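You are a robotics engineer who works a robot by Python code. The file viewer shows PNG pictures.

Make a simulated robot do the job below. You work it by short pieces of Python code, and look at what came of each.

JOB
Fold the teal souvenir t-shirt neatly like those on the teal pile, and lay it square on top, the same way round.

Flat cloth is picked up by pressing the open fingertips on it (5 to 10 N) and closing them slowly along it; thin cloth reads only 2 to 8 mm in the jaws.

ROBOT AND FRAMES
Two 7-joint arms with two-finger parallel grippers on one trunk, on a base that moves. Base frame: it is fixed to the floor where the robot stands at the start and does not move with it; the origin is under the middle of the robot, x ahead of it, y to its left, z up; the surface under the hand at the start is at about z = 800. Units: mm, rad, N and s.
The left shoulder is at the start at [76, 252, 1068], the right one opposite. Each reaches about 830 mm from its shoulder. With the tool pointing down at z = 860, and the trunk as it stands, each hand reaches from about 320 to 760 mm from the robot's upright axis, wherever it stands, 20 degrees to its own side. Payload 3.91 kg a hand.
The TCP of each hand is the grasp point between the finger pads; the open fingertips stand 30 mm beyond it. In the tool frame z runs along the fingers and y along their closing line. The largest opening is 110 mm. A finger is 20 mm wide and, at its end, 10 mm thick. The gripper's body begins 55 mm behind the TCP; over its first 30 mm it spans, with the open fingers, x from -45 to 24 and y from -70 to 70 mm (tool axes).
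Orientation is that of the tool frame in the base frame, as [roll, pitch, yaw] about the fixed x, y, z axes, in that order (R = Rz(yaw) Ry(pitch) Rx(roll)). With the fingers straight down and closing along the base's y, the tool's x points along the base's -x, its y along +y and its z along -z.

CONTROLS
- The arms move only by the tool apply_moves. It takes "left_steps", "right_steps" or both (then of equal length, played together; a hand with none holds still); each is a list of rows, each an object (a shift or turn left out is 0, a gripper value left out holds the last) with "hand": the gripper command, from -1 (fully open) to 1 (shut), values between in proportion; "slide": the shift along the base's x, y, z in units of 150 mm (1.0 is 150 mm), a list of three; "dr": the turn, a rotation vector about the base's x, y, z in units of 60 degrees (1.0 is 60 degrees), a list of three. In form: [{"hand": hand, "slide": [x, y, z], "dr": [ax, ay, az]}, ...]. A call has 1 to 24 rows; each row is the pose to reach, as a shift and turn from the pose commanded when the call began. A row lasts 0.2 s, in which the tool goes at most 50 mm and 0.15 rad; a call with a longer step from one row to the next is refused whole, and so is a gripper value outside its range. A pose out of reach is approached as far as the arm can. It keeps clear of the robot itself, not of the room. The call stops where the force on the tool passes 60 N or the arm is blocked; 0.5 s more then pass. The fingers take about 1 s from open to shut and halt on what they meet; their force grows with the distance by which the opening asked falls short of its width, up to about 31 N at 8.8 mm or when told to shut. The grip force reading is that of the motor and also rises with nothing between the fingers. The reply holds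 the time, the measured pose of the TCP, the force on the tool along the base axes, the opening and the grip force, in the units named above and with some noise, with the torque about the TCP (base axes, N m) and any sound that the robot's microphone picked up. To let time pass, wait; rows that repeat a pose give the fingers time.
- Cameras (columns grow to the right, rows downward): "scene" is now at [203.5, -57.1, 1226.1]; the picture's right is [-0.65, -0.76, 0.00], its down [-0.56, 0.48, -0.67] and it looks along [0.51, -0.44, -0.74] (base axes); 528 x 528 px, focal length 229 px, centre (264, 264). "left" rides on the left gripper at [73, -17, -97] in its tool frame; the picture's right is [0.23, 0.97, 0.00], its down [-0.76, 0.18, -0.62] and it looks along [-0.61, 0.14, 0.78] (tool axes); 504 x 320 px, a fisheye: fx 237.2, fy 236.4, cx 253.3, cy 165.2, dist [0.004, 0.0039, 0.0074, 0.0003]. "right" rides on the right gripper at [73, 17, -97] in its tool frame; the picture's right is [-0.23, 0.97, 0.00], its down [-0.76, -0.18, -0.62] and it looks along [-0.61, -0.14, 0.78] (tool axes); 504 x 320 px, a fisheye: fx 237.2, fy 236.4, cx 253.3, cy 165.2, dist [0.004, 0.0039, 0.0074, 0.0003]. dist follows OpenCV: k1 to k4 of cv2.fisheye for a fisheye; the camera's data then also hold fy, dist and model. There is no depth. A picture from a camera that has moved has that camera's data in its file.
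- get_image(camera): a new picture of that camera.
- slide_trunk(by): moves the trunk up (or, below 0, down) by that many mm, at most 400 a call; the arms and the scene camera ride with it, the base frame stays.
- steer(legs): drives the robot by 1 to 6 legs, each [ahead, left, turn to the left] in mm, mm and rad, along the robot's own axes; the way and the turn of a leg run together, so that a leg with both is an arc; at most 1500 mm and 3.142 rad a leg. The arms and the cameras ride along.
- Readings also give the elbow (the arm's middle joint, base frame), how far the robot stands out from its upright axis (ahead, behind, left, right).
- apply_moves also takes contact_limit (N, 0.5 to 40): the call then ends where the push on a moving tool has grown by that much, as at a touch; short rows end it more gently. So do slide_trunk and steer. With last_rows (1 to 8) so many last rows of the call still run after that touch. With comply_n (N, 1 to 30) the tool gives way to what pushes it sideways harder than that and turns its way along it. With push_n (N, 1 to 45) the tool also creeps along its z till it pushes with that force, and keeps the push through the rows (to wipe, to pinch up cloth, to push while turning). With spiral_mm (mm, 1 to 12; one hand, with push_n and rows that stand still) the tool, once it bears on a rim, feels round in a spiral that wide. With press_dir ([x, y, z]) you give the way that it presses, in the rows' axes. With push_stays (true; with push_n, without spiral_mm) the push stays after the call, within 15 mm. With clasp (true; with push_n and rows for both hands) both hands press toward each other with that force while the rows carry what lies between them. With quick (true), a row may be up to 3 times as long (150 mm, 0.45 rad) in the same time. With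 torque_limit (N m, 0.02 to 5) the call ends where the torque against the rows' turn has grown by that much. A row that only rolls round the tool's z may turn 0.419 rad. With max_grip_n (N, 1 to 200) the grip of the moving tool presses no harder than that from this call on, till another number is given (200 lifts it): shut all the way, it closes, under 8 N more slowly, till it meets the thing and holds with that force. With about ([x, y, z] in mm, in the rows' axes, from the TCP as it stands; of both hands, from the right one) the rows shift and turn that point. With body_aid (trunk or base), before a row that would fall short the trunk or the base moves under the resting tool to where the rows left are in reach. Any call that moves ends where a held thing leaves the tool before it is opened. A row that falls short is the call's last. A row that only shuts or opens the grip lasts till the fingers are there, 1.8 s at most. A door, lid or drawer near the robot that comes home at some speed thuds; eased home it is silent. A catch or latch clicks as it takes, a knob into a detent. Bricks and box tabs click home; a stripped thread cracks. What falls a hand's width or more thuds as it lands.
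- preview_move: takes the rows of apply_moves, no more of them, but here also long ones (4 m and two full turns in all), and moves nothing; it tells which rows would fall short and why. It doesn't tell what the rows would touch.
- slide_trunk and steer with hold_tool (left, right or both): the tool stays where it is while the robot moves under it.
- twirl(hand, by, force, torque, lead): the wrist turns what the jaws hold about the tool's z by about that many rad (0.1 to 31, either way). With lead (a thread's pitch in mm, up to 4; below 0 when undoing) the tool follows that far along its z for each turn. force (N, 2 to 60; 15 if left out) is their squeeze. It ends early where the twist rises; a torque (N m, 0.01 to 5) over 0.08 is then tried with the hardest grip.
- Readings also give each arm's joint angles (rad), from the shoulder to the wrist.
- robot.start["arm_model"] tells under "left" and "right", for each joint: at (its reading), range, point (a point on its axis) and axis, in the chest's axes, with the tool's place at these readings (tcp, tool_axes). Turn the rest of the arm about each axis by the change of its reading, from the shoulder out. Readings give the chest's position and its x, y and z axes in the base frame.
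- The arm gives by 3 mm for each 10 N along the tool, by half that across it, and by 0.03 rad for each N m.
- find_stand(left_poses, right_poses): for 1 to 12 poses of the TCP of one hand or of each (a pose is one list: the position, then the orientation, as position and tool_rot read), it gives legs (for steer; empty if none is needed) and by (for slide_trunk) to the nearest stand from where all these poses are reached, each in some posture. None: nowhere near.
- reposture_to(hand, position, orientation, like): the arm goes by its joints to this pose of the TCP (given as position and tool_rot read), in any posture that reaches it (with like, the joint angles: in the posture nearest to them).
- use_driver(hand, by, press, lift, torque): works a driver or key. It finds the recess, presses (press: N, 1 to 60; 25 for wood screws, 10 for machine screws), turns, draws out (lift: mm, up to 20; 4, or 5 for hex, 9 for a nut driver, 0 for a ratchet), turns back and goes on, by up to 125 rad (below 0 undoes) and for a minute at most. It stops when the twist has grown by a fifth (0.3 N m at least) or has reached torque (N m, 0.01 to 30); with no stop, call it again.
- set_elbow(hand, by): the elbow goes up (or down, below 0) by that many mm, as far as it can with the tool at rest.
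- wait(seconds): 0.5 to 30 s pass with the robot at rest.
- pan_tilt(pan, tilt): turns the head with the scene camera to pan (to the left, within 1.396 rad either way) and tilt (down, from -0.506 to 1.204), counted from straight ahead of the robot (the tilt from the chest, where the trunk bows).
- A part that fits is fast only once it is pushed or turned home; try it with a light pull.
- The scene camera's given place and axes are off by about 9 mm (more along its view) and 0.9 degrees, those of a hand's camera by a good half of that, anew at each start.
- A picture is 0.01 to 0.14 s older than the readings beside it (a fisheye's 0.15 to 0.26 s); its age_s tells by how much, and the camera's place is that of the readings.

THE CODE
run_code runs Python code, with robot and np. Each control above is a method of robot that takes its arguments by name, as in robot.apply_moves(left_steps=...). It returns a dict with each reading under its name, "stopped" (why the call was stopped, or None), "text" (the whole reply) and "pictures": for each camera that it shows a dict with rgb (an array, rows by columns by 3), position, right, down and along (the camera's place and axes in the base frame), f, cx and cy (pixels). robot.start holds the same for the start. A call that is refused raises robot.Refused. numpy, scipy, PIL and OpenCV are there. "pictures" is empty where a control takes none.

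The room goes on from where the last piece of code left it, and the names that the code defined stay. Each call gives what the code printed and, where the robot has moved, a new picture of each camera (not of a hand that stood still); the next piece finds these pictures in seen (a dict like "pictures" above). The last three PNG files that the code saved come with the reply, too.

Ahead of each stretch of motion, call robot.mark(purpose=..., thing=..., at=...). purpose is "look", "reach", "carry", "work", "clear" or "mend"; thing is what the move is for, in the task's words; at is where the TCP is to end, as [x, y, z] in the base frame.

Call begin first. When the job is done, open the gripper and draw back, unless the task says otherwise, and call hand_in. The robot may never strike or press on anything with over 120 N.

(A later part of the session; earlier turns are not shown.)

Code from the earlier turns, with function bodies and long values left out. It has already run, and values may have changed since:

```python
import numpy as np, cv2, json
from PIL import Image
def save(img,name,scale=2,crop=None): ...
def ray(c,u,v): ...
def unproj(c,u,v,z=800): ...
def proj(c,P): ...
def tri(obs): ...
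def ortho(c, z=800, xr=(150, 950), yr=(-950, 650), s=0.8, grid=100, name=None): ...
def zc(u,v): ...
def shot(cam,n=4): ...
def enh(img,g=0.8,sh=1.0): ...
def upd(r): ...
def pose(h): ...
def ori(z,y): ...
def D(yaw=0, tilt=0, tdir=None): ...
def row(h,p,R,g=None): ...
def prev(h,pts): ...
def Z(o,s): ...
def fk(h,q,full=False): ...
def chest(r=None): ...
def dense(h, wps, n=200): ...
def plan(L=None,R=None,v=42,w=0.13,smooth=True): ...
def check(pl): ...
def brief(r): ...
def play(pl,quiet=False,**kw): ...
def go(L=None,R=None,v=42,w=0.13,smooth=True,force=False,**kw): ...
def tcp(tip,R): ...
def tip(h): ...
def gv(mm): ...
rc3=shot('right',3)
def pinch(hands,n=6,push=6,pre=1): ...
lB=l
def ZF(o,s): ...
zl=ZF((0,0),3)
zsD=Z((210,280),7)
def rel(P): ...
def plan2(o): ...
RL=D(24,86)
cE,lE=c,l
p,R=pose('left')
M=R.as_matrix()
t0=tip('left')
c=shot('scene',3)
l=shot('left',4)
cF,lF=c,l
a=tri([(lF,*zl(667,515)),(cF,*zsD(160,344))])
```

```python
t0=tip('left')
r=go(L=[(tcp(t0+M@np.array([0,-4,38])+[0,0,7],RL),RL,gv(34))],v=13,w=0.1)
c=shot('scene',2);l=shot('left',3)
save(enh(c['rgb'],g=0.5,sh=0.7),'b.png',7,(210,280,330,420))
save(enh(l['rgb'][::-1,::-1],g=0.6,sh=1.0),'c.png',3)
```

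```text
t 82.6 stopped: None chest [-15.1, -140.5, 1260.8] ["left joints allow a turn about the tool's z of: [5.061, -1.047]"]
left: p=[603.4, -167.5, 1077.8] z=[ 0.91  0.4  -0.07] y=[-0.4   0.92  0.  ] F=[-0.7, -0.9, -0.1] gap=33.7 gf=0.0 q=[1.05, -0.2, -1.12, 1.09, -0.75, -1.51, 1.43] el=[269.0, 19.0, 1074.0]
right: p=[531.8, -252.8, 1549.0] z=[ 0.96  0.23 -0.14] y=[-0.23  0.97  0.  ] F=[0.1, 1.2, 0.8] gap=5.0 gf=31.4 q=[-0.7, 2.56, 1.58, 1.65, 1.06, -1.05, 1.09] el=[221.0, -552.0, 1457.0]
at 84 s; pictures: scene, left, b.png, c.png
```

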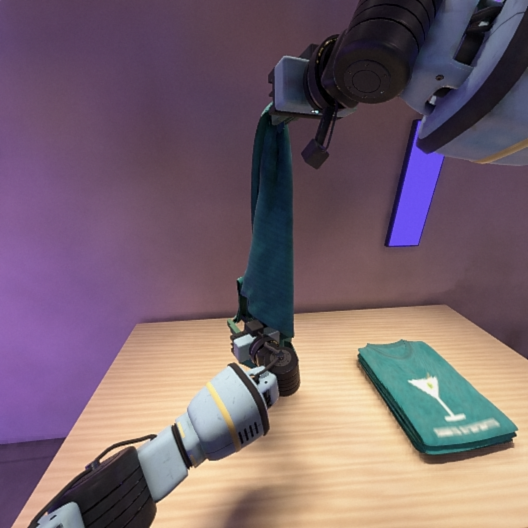

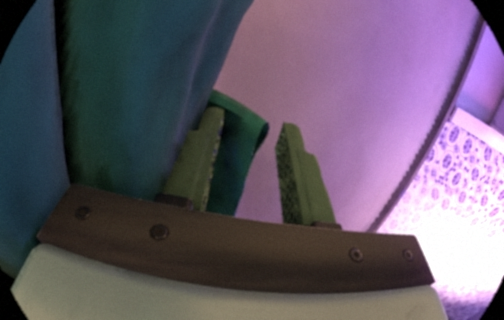

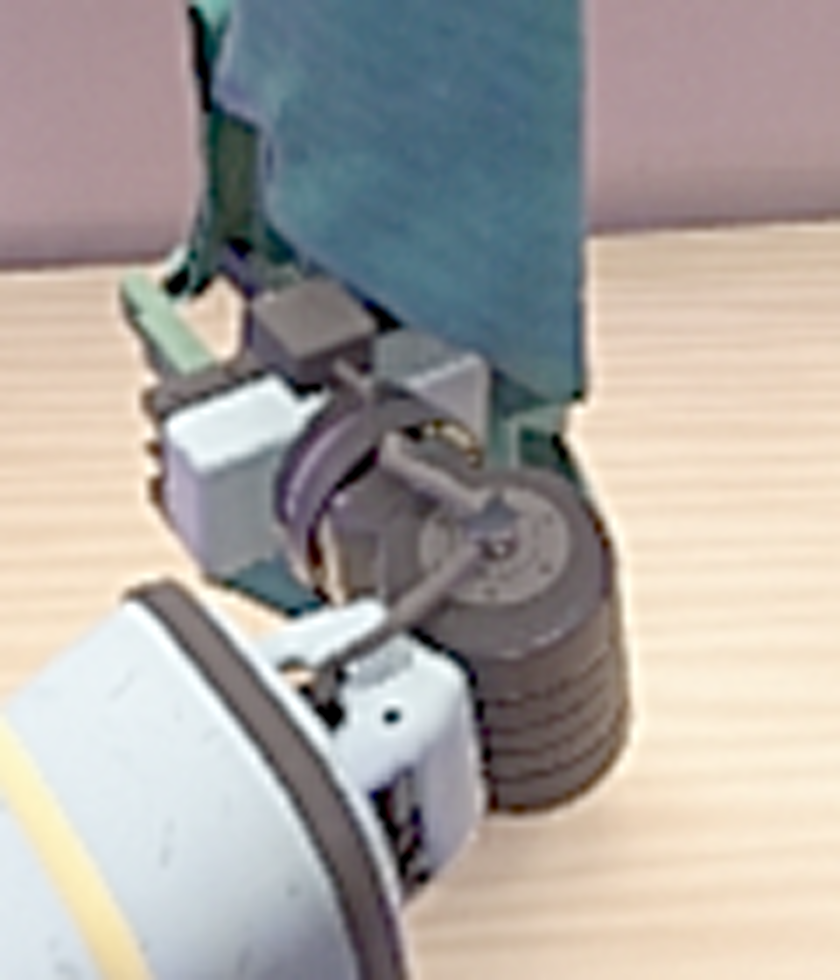

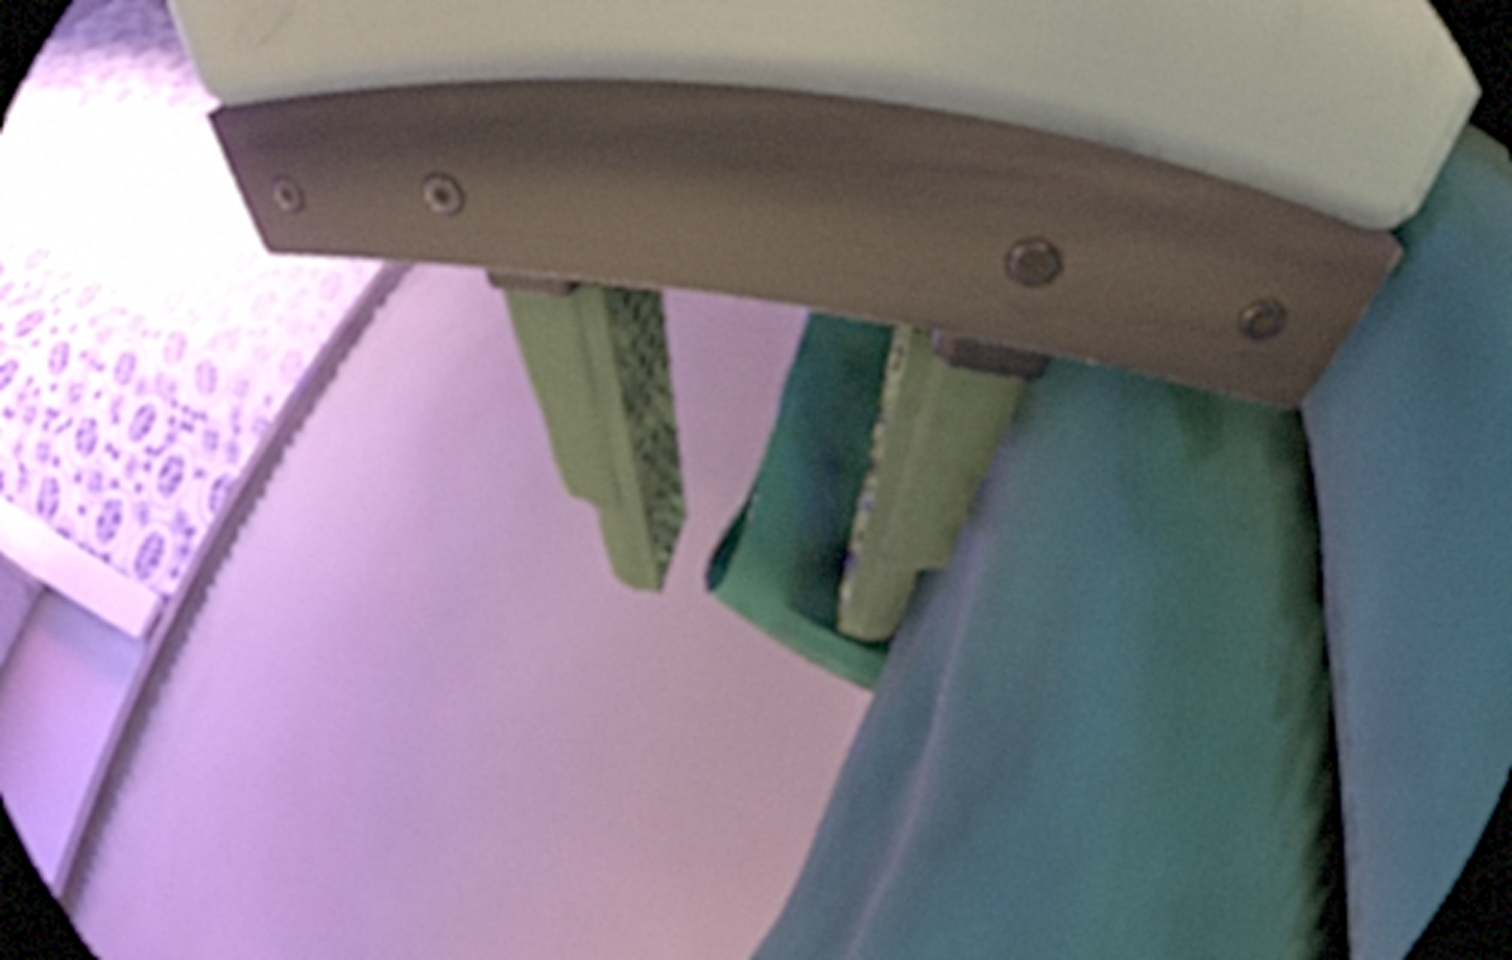

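```python
c=shot('scene',4);l=shot('left',4)
cG,lG=c,l
save(enh(c['rgb'],g=0.5,sh=0.7),'b.png',14,(215,290,275,345))
save(enh(l['rgb'][::-1,::-1],g=0.6,sh=1.0),'c.png',3)
a=tri([(lG,*zl(710,588)),(cG,*zsD(178,296))]);print('cuff bottom',a,rel(a[0]))
a=tri([(lG,*zl(686,515)),(cG,*zsD(138,276))]);print('left tip top',a,rel(a[0]))
```

```text
cuff bottom (array([ 628.1, -152.3, 1068.4]), array([2.6, 2.6])) [ 7.2  4.  -0.7]
left tip top (array([ 625.2, -140. , 1083.9]), array([0.3, 0.3])) [-8.4 16.4  0.7]
at 84 s; pictures: b.png, c.png
```

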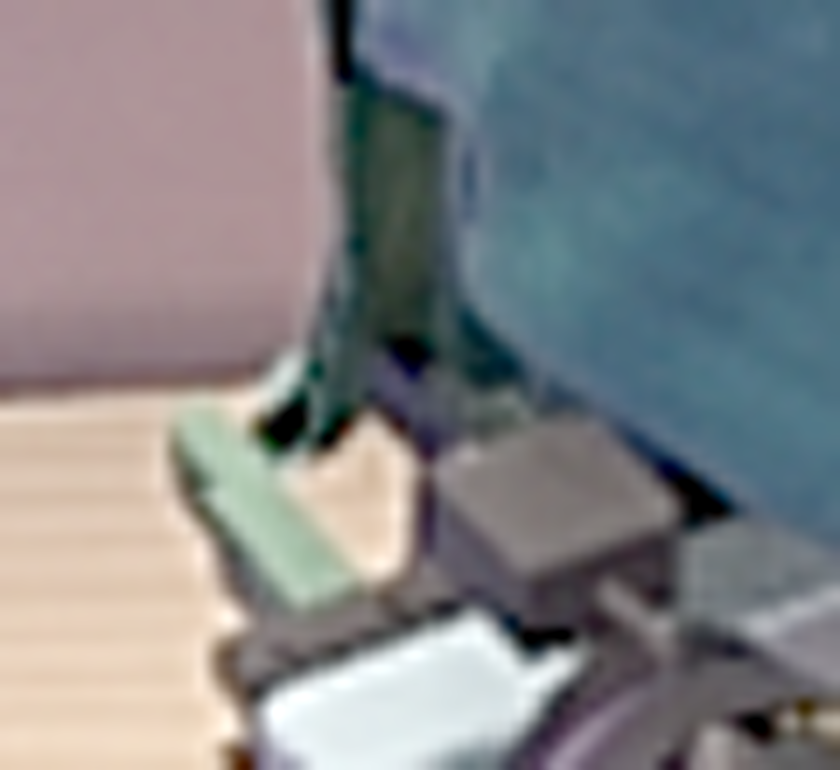

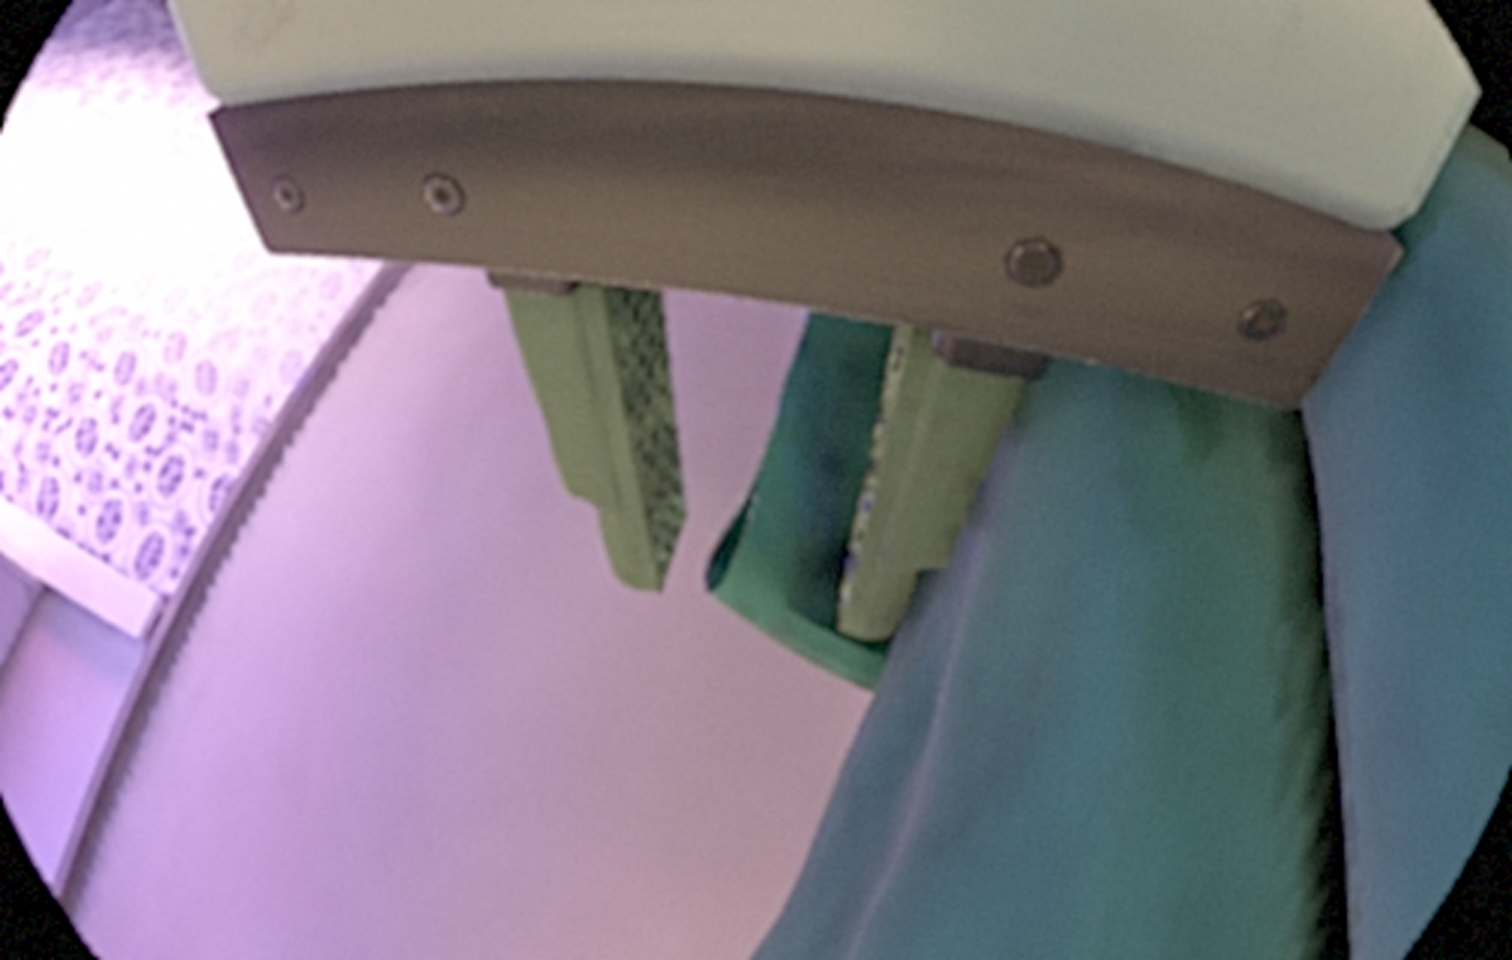

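```python
t0=tip('left');p,R=pose('left');M=R.as_matrix()
RL=D(16,86)
r=go(L=[(tcp(t0+M@np.array([0,4,-18])+[0,0,0],RL),RL,gv(36))],v=8,w=0.05)
upd(robot.wait(seconds=0.5))
c=shot('scene',3);l=shot('left',3)
save(enh(c['rgb'],g=0.5,sh=0.7),'b.png',14,(215,295,275,350))
save(enh(l['rgb'][::-1,::-1],g=0.6,sh=1.0),'c.png',3)
```

```text
t 84.9 stopped: None chest [-15.1, -140.7, 1260.8] ["left joints allow a turn about the tool's z of: [5.236, -1.745]"]
left: p=[583.8, -167.1, 1078.1] z=[ 0.96  0.27 -0.07] y=[-0.27  0.96  0.  ] F=[-0.6, -1.1, -0.2] gap=36.8 gf=0.0 q=[1.01, -0.08, -1.17, 1.33, -0.71, -1.47, 1.38] el=[266.0, 57.0, 1056.0]
right: p=[532.1, -253.1, 1548.6] z=[ 0.96  0.23 -0.14] y=[-0.24  0.97  0.01] F=[0.0, 1.6, 0.7] gap=5.0 gf=31.4 q=[-0.7, 2.56, 1.58, 1.65, 1.06, -1.05, 1.09] el=[221.0, -552.0, 1456.0]
at 86 s; pictures: scene, left, b.png, c.png
```

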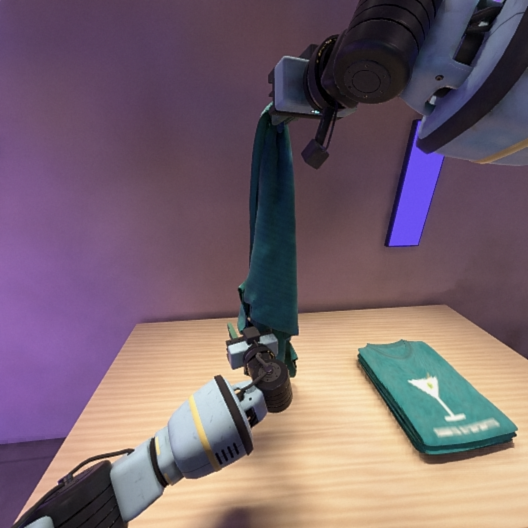

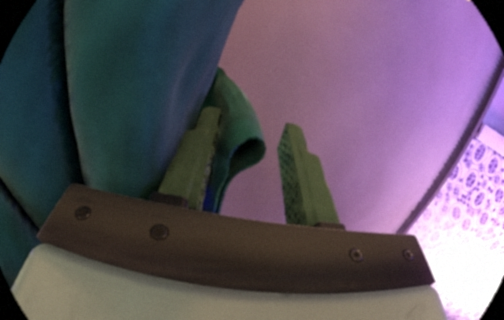

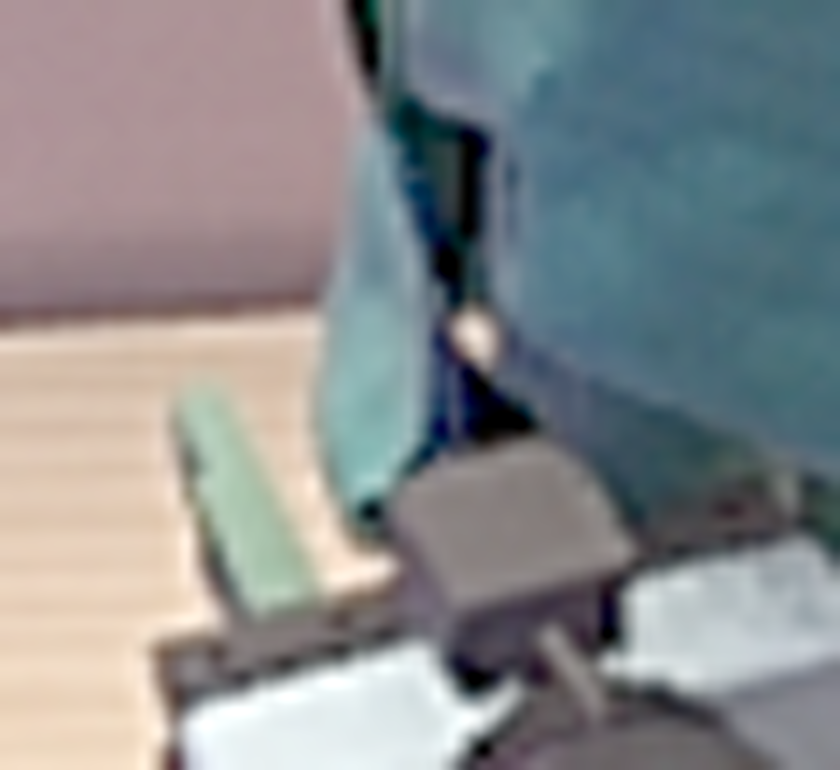

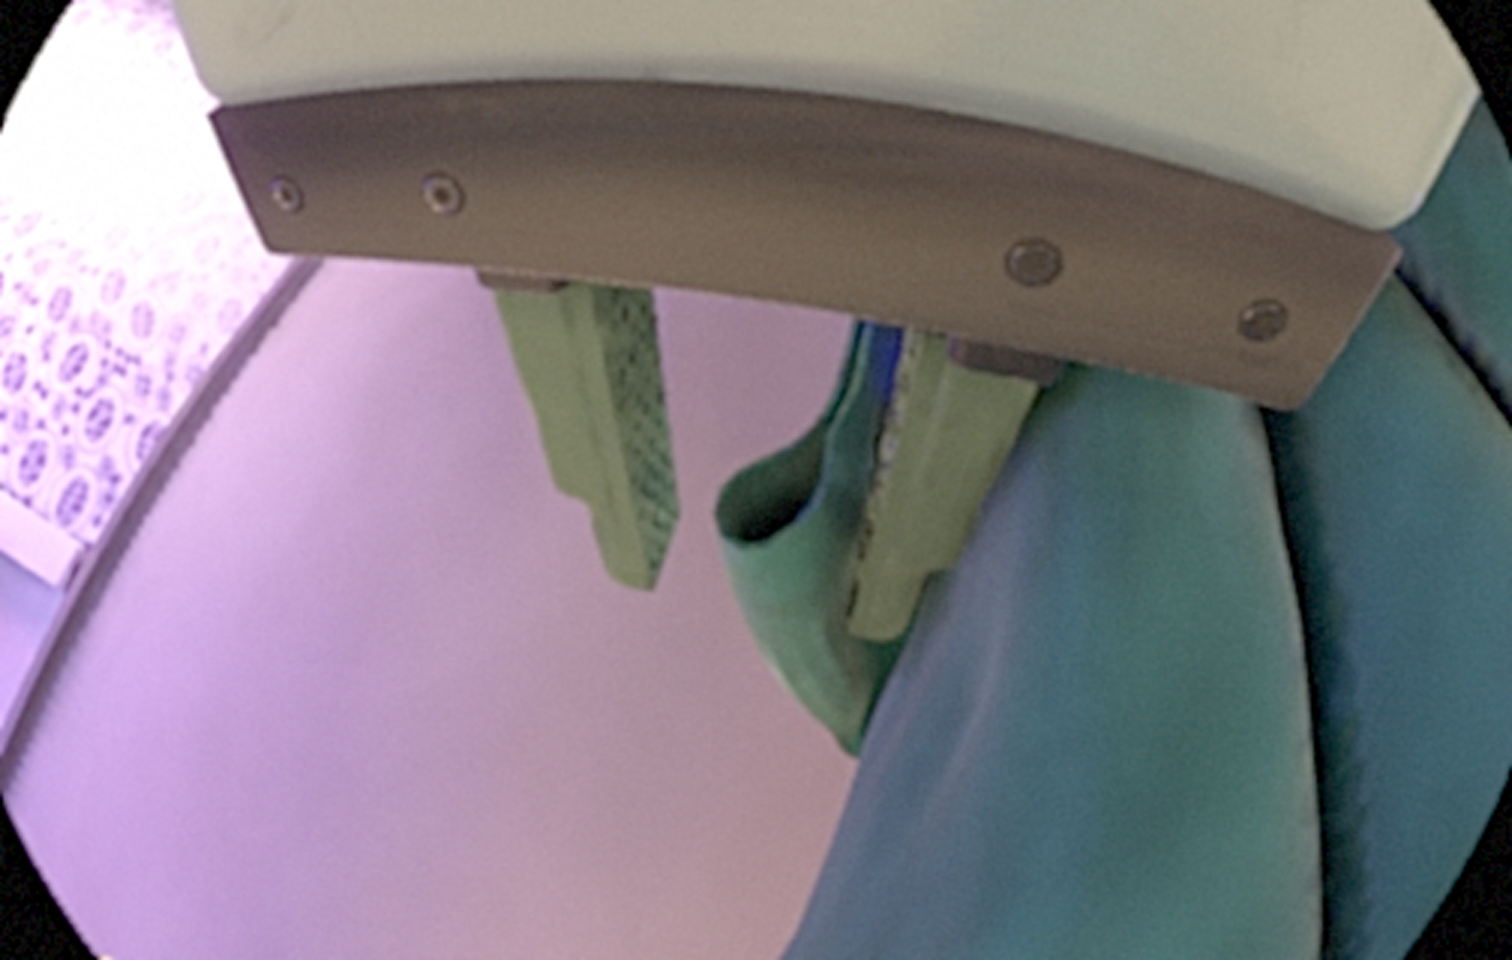

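```python
r=pinch(['left'],n=2,push=None,pre=0)
l=shot('left',2);save(enh(l['rgb'][::-1,::-1],g=0.6,sh=1.0),'c.png',2.5)
def T(p,R,g=None): return (tcp(p,R),R,g)
LW=[T([600,-60,1170],D(-10,80)),T([560,50,1330],D(-35,65)),T([520,100,1400],D(-50,55))]
RW=[T([560,-290,1530],D(15,80)),T([540,-360,1460],D(30,68)),T([520,-400,1400],D(40,58))]
pl=plan(L=LW,R=RW);print(check(pl))
print([np.linalg.norm(a[0]+30*a[1].as_matrix()[:,2]-b[0]-30*b[1].as_matrix()[:,2]).round() for a,b in zip(pl['left'],pl['right'])],np.linalg.norm(tip('left')-tip('right')))
```

```text
t 87.3 stopped: None chest [-15.2, -140.6, 1260.9] ["left joints allow a turn about the tool's z of: [5.236, -1.745]"]
left: p=[584.0, -167.0, 1078.4] z=[ 0.96  0.27 -0.07] y=[-0.27  0.96  0.  ] F=[-0.3, -1.1, 0.1] gap=2.7 gf=23.8 q=[1.01, -0.08, -1.17, 1.32, -0.71, -1.47, 1.38] el=[266.0, 57.0, 1056.0]
right: p=[531.7, -252.9, 1549.0] z=[ 0.96  0.23 -0.14] y=[-0.23  0.97  0.  ] F=[0.0, 1.6, 0.8] gap=5.0 gf=30.7 q=[-0.7, 2.56, 1.58, 1.65, 1.06, -1.05, 1.09] el=[220.0, -552.0, 1457.0]
11 rows: every row is in reach
[np.float64(463.0), np.float64(448.0), np.float64(435.0), np.float64(425.0), np.float64(415.0), np.float64(410.0), np.float64(411.0), np.float64(421.0), np.float64(440.0), np.float64(466.0), np.float64(500.0)] 479.2940501002895
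at 88 s; pictures: scene, left, c.png
```

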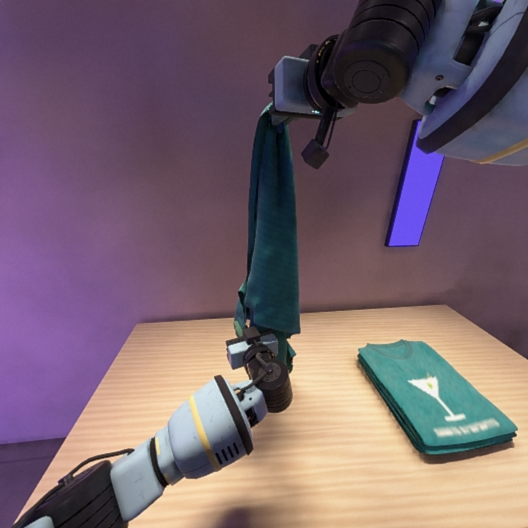

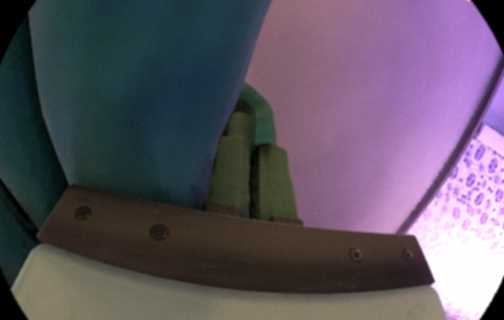

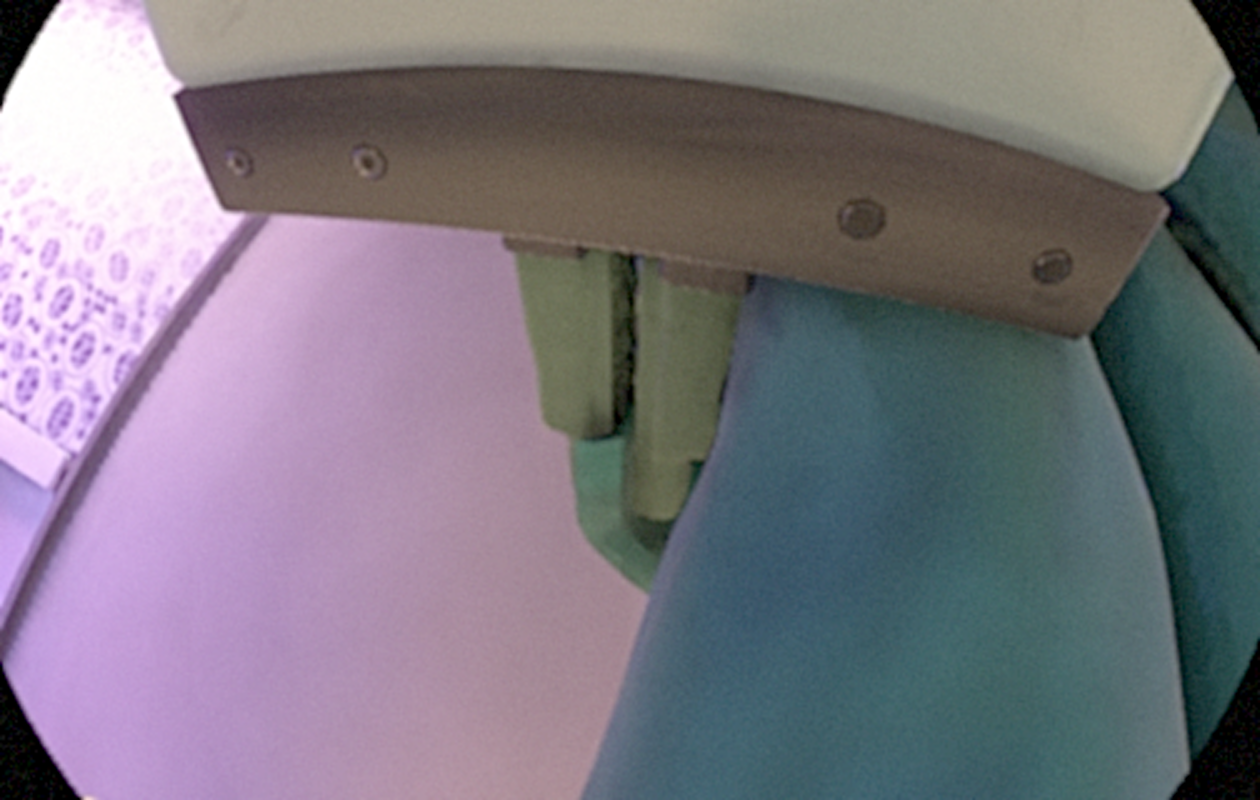

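```python
LW=[T([600,-50,1200],D(-10,82)),T([570,60,1400],D(-35,78)),T([540,110,1520],D(-45,76))]
RW=[T([560,-270,1545],D(18,82)),T([550,-340,1535],D(30,80)),T([540,-385,1520],D(42,78))]
pl=plan(L=LW,R=RW,v=38);t=check(pl);print(t)
print([np.linalg.norm(a[0]+30*a[1].as_matrix()[:,2]-b[0]-30*b[1].as_matrix()[:,2]).round() for a,b in zip(pl['left'],pl['right'])])
if 'every row' in t:
    robot.mark(purpose='work',thing='teal t-shirt: spread it between both hands',at=LW[-1][0].tolist())
    r=play(pl);upd(robot.wait(seconds=1.5))
    c=shot('scene',3);save(enh(c['rgb'],g=0.6,sh=0.6),'a.png',2.2)
```

```text
15 rows: every row is in reach
[np.float64(462.0), np.float64(446.0), np.float64(432.0), np.float64(420.0), np.float64(409.0), np.float64(401.0), np.float64(397.0), np.float64(396.0), np.float64(399.0), np.float64(407.0), np.float64(418.0), np.float64(433.0), np.float64(451.0), np.float64(471.0), np.float64(495.0)]
t 92.4 stopped: None chest [-15.1, -140.5, 1260.8] ["left joints allow a turn about the tool's z of: [2.793, -2.967]", "right joints allow a turn about the tool's z of: [3.491, -2.967]"]
left: p=[518.7, 130.5, 1526.8] z=[ 0.69 -0.68 -0.24] y=[ 0.7   0.71 -0.  ] F=[0.2, -1.9, -0.7] gap=2.7 gf=23.4 q=[1.81, 0.79, -0.6, 1.46, 1.62, -1.29, -0.04] el=[248.0, 336.0, 1308.0]
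right: p=[517.7, -403.7, 1526.1] z=[ 0.73  0.65 -0.2 ] y=[-0.67  0.74 -0.01] F=[0.5, 3.3, 0.7] gap=5.0 gf=31.0 q=[-0.88, 2.14, 1.75, 1.53, 1.98, -0.85, -0.07] el=[174.0, -656.0, 1372.0]
at 96 s; pictures: scene, right, left, a.png
```

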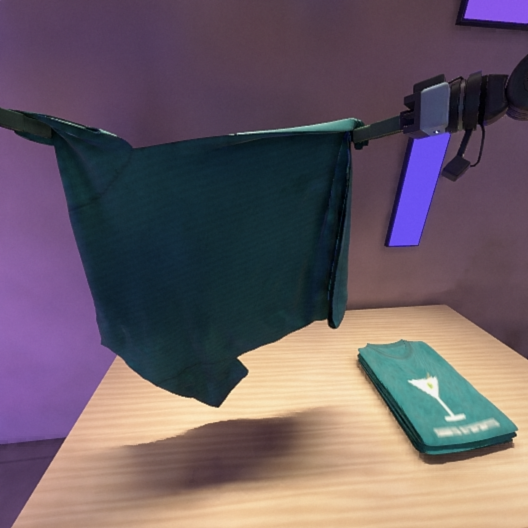

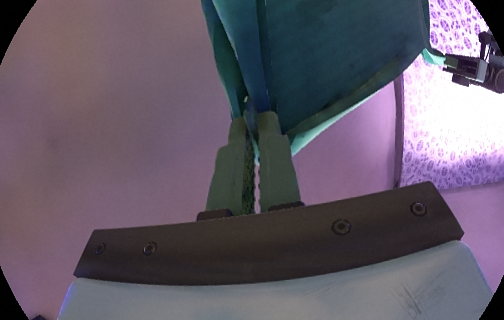

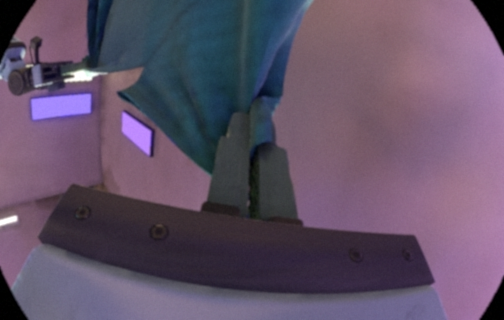

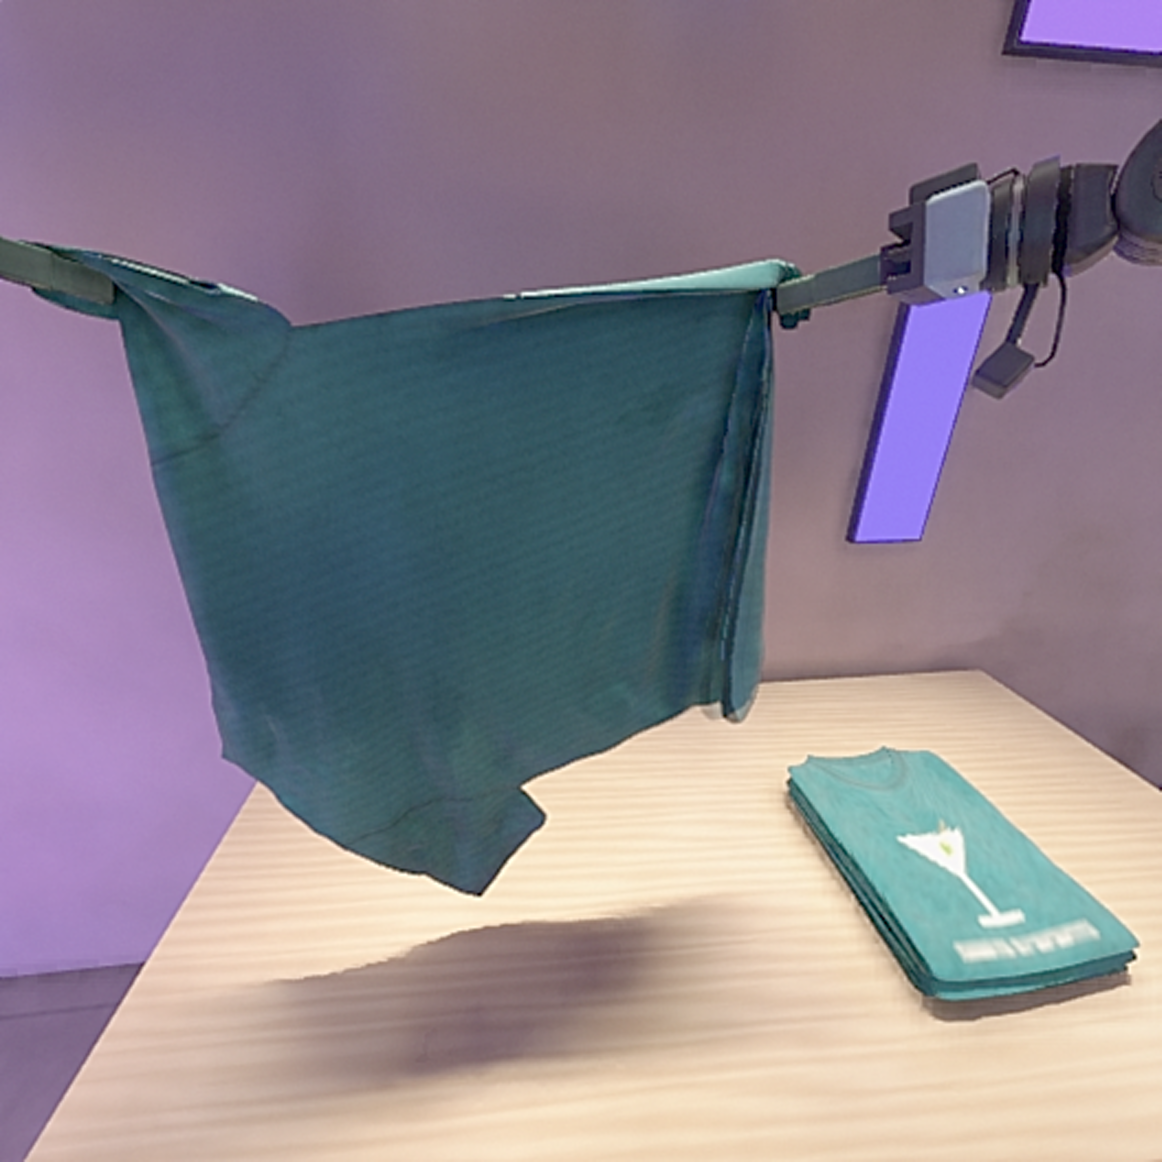

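```python
c=shot('scene',4);cH=c
def front(c,x=545,yr=(-480,260),zr=(800,1600),s=1.3,name='a.png',g=0.55):
    W=int((yr[1]-yr[0])*s);H=int((zr[1]-zr[0])*s)
    Y,Zz=np.meshgrid(yr[1]-np.arange(W)/s,zr[1]-np.arange(H)/s)
    uv=proj(c,np.stack([np.full_like(Y,x),Y,Zz],-1)).astype(np.float32)
    im=cv2.remap(enh(c['rgb'],g=g,sh=0.6),uv[...,0],uv[...,1],cv2.INTER_CUBIC)
    ov=im.copy()
    for z in range(800,1700,100):
        r=int((zr[1]-z)*s);cv2.line(ov,(0,r),(W,r),(255,255,0),1);cv2.putText(ov,str(z),(2,r-2),0,0.5,(255,255,0),2)
    for y in range(-500,300,100):
        r=int((yr[1]-y)*s);cv2.line(ov,(r,0),(r,H),(255,255,0),1);cv2.putText(ov,str(y),(r+2,14),0,0.5,(255,255,0),2)
    Image.fromarray(cv2.addWeighted(im,0.7,ov,0.3,0)).save(name)
front(c)
rr=shot('right',3);l=shot('left',3)
save(enh(rr['rgb'][::-1,::-1],g=0.6,sh=0.8),'b.png',2.5);save(enh(l['rgb'][::-1,::-1],g=0.6,sh=0.8),'c.png',2.5)
```

```text
at 96 s; pictures: a.png, b.png, c.png
```

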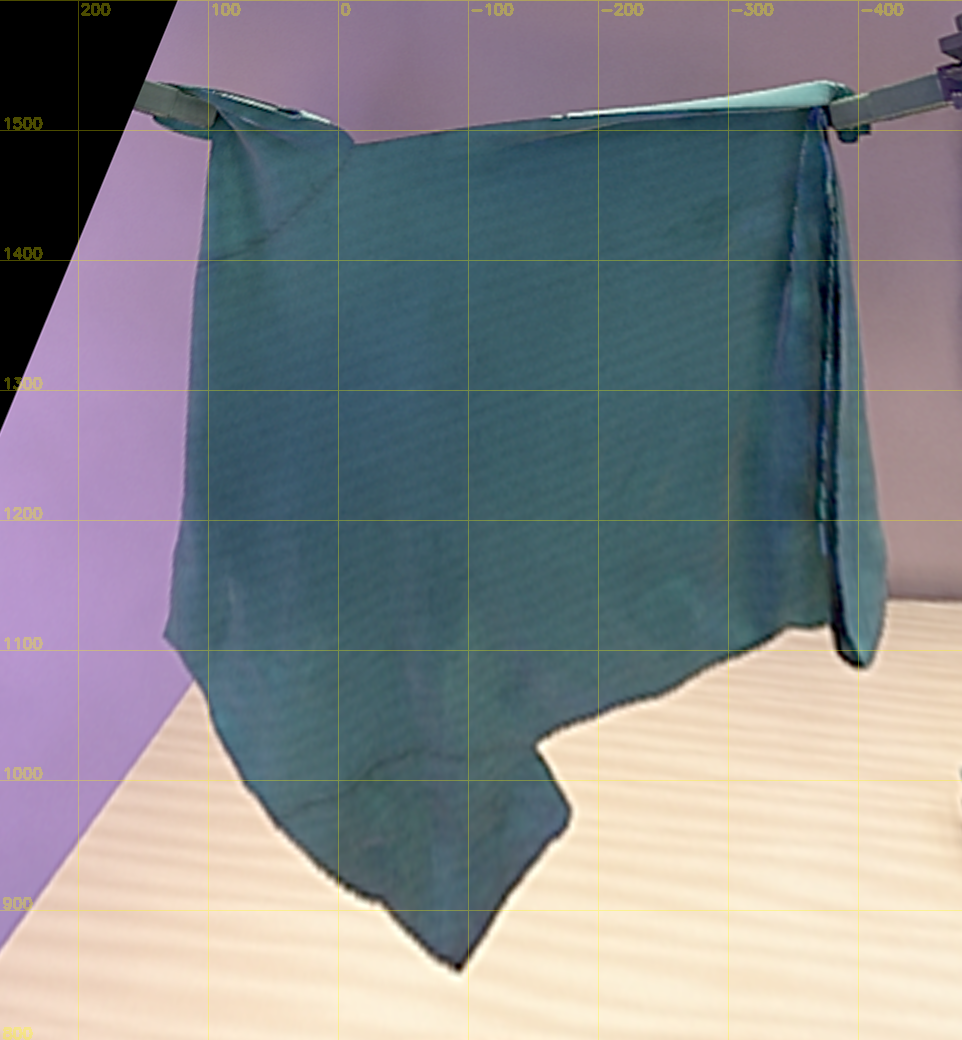

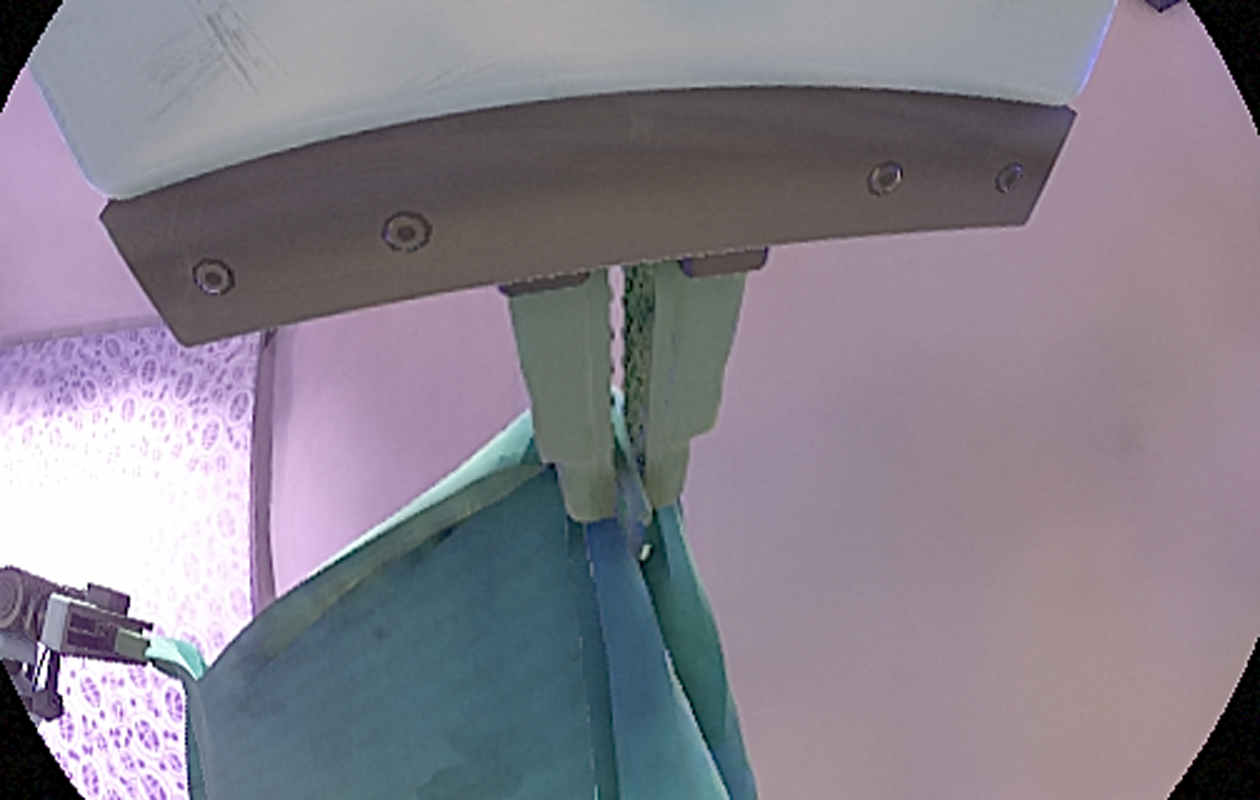

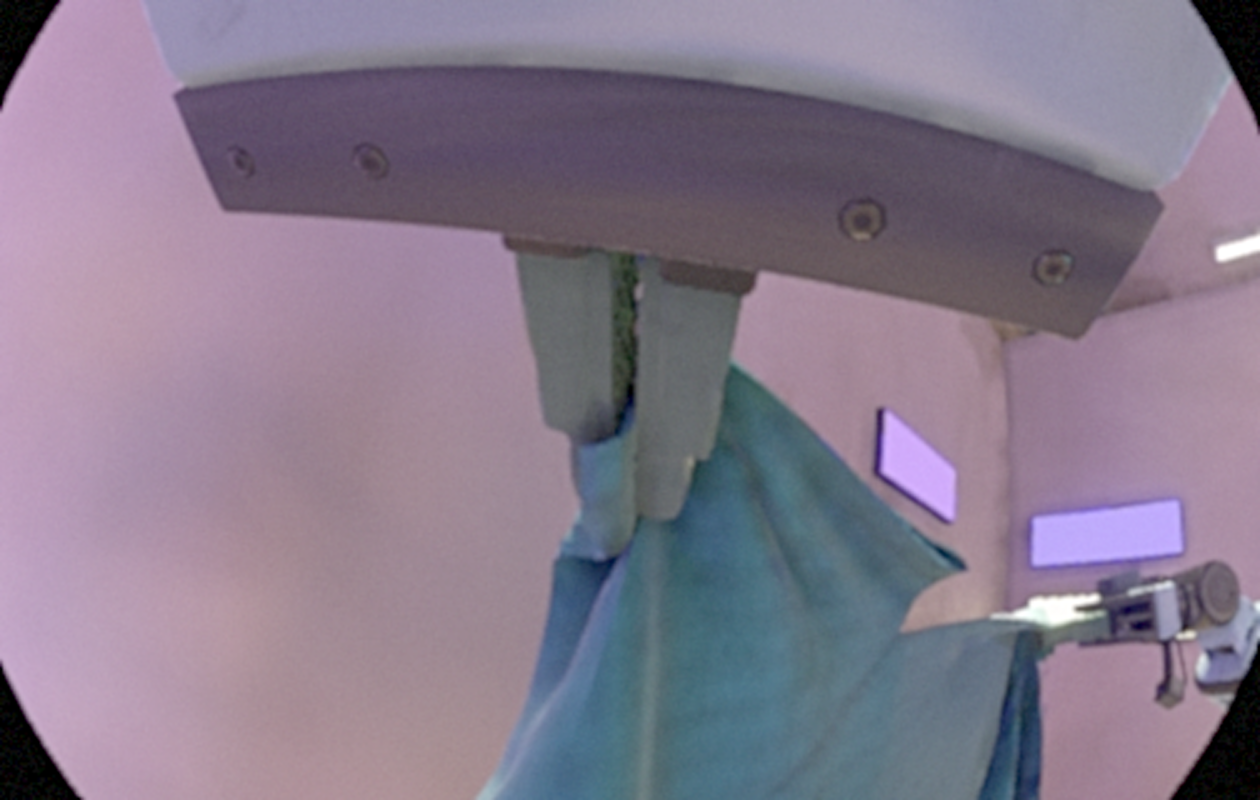

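```python
LW=[T([470,175,1462],D(-62,74))]
RW=[T([375,-308,1555],D(50,80))]
print(np.linalg.norm(np.array([470,175,1462])-[375,-308,1555]))
pl=plan(L=LW,R=RW,v=25);t=check(pl);print(t)
for Lp,Rp in (([330,190,1440],[225,-292,1533]),([370,230,1440],[230,-245,1533])):
    print(check(plan(L=LW+[T(Lp,D(-75,72))],R=RW+[T(Rp,D(65,80))])))
if 'every row' in t:
    robot.mark(purpose='work',thing='teal t-shirt: lay it out face down',at=LW[-1][0].tolist())
    r=play(pl);upd(robot.wait(seconds=1.5))
    c=shot('scene',3);save(enh(c['rgb'],g=0.6,sh=0.6),'a.png',2.2)
```

```text
500.96207441282417
8 rows: every row is in reach
8 rows: every row is in reach
8 rows: every row is in reach
t 98.3 stopped: None chest [-15.2, -140.5, 1260.9] ["left joints allow a turn about the tool's z of: [2.618, -3.491]", "right joints allow a turn about the tool's z of: [2.793, -3.316]"]
left: p=[457.0, 200.5, 1470.3] z=[ 0.45 -0.85 -0.28] y=[ 0.88  0.47 -0.  ] F=[0.0, -1.9, -0.1] gap=2.7 gf=23.7 q=[1.58, 0.96, -0.4, 1.46, 2.02, -1.48, -0.37] el=[207.0, 378.0, 1262.0]
right: p=[356.3, -329.2, 1561.1] z=[ 0.63  0.75 -0.18] y=[-0.76  0.64  0.  ] F=[0.7, 3.9, -0.1] gap=5.0 gf=30.8 q=[-0.66, 2.05, 1.8, 1.92, 2.0, -0.89, 0.3] el=[126.0, -674.0, 1390.0]
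at 101 s; pictures: scene, right, left, a.png
```

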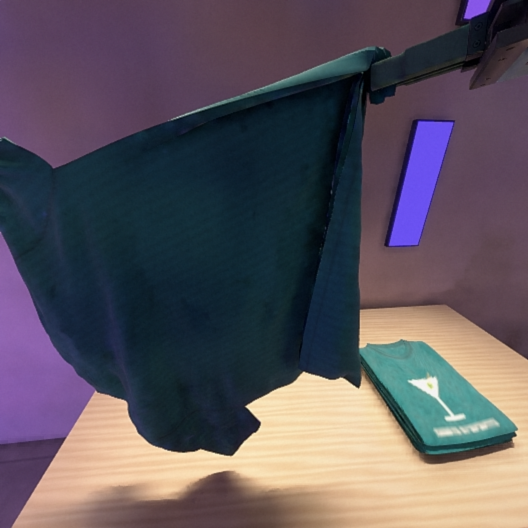

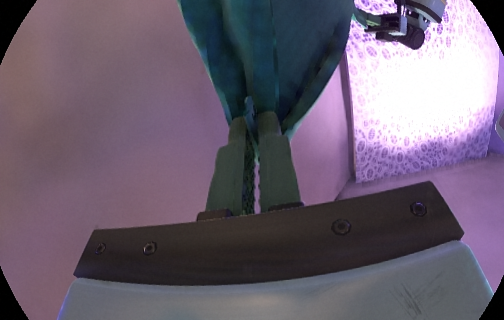

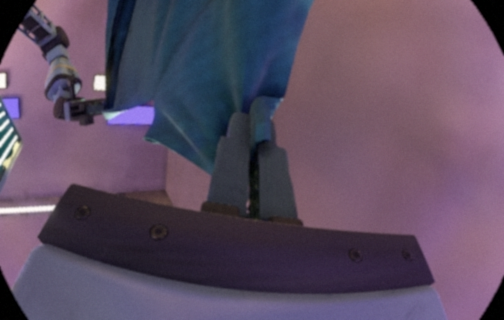

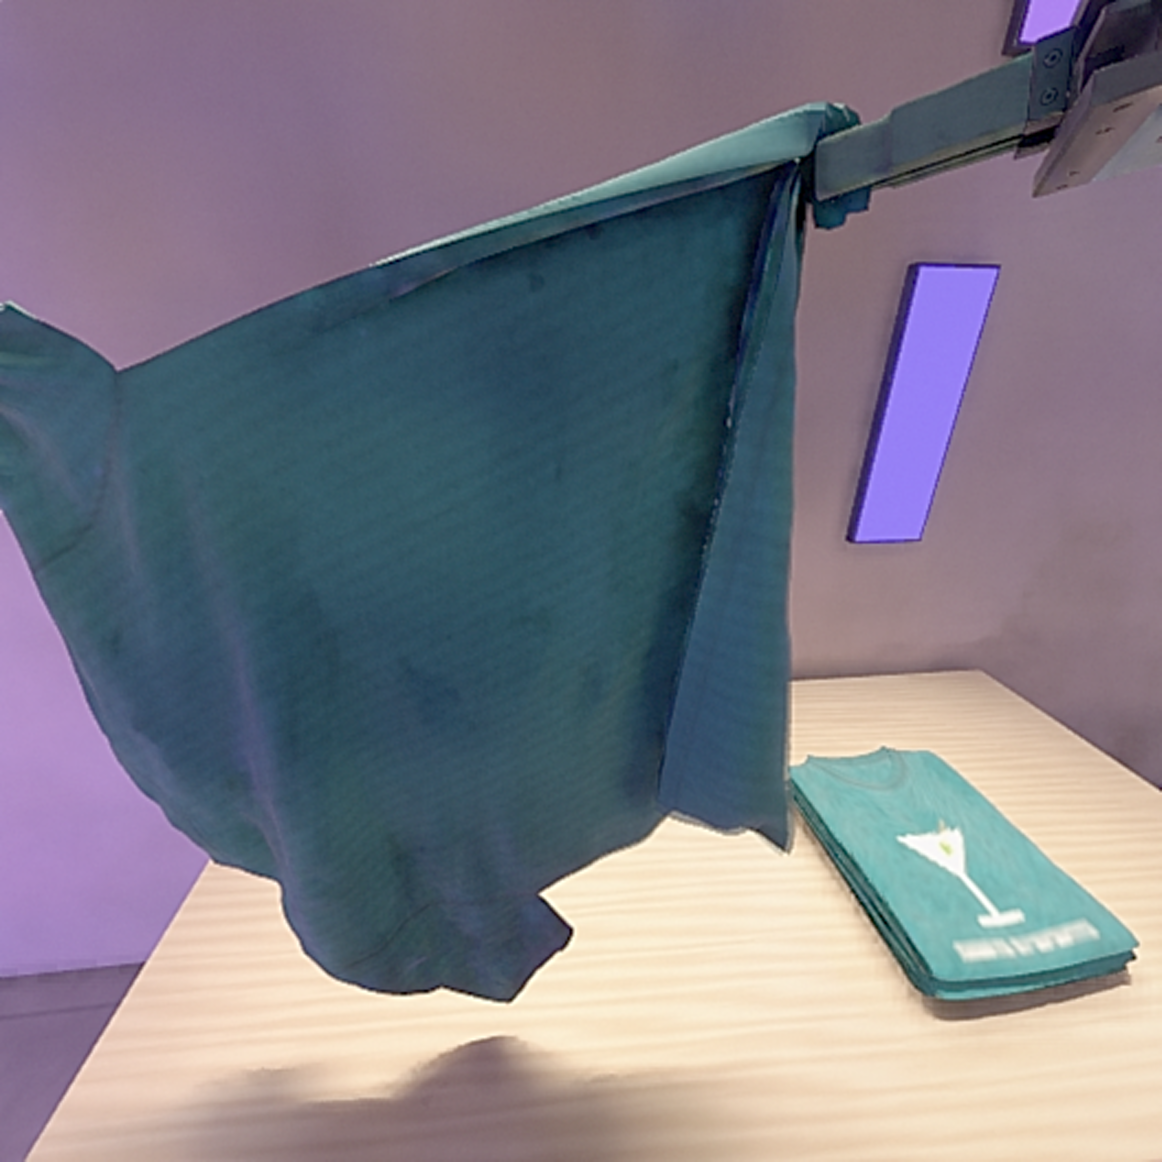

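```python
c=shot('scene',3);cI=c
Lt,Rt=tip('left'),tip('right');e=(Lt-Rt)*[1,1,0];e/=np.linalg.norm(e);n_=np.array([e[1],-e[0],0])
def onplane(c,u,v,P0,n):
    d=ray(c,u,v);o=np.array(c['position']);return o+d*((P0-o)@n)/(d@n)
for nm,uv in (('armpitA',(120,372)),('seamA',(35,570)),('neckA?',(125,765)),('neckB?',(212,860)),('shB',(280,882)),('seamB',(375,992)),('cuffB top',(512,1000)),('cuffB low',(573,935)),('armpitB',(538,893)),('hemB',(662,812)),('fold',(788,850)),('Rtip',(818,170))):
    P=onplane(c,uv[0]/2.2,uv[1]/2.2,Lt,n_);print(nm,P.round(),'along',((P-Lt)@e).round(),'dz',(P[2]-Lt[2]).round())
print(Lt,Rt)
```

```text
armpitA [ 445.   46. 1462.] along -132.0 dz 0.0
seamA [ 465.  147. 1344.] along -28.0 dz -118.0
neckA? [ 465.  150. 1178.] along -25.0 dz -284.0
neckB? [ 458.  113. 1073.] along -63.0 dz -389.0
shB [ 448.   61. 1048.] along -117.0 dz -414.0
seamB [436.   4. 886.] along -174.0 dz -576.0
cuffB top [ 409. -132.  885.] along -313.0 dz -577.0
cuffB low [ 397. -192.  993.] along -374.0 dz -469.0
armpitB [ 403. -163. 1048.] along -345.0 dz -414.0
hemB [ 383. -260. 1150.] along -444.0 dz -313.0
fold [ 364. -360. 1113.] along -545.0 dz -349.0
Rtip [ 375. -303. 1546.] along -487.0 dz 84.0
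[ 470.37375399  175.01777612 1462.08650376] [ 374.08553739 -307.32797079 1555.41795046]
at 101 s; pictures: none, as the robot has not moved
```

```python
for uv in ((1160,440),(1255,345),(1145,590),(1150,480),(1200,395)):
    d=ray(rc3,uv[0]/2.5,uv[1]/2.5);o=np.array(rc3['position'])
    print(uv,[(o+d*(y-o[1])/d[1]).round().tolist() for y in (-260,-140,-20)])
save(enh(lB['rgb'][::-1,::-1],g=0.7,sh=0.8),'a.png',6,(400,60,504,260))
for uv in ((1440,340),(1435,375),(1355,490),(1450,590),(1480,585),(1500,680)):
    d=ray(lB,*zl(*uv));o=np.array(lB['position'])
    print(uv,[(o+d*(y-o[1])/d[1]).round().tolist() for y in (-260,-140,-20)])
save(enh(rc3['rgb'],g=0.6,sh=0.8),'b.png',6,(390,90,504,290))
```

```text
(1160, 440) [[195.0, -260.0, 828.0], [86.0, -140.0, 788.0], [-23.0, -20.0, 748.0]]
(1255, 345) [[69.0, -260.0, 784.0], [-96.0, -140.0, 725.0], [-261.0, -20.0, 666.0]]
(1145, 590) [[243.0, -260.0, 901.0], [156.0, -140.0, 894.0], [69.0, -20.0, 887.0]]
(1150, 480) [[215.0, -260.0, 848.0], [114.0, -140.0, 817.0], [14.0, -20.0, 786.0]]
(1200, 395) [[147.0, -260.0, 808.0], [16.0, -140.0, 759.0], [-114.0, -20.0, 711.0]]
(1440, 340) [[118.0, -260.0, 1302.0], [207.0, -140.0, 1221.0], [295.0, -20.0, 1140.0]]
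(1435, 375) [[130.0, -260.0, 1272.0], [215.0, -140.0, 1200.0], [300.0, -20.0, 1127.0]]
(1355, 490) [[210.0, -260.0, 1181.0], [272.0, -140.0, 1134.0], [335.0, -20.0, 1087.0]]
(1450, 590) [[137.0, -260.0, 1121.0], [220.0, -140.0, 1091.0], [303.0, -20.0, 1061.0]]
(1480, 585) [[112.0, -260.0, 1125.0], [202.0, -140.0, 1094.0], [292.0, -20.0, 1063.0]]
(1500, 680) [[96.0, -260.0, 1066.0], [190.0, -140.0, 1051.0], [285.0, -20.0, 1037.0]]
at 101 s; pictures: a.png, b.png
```

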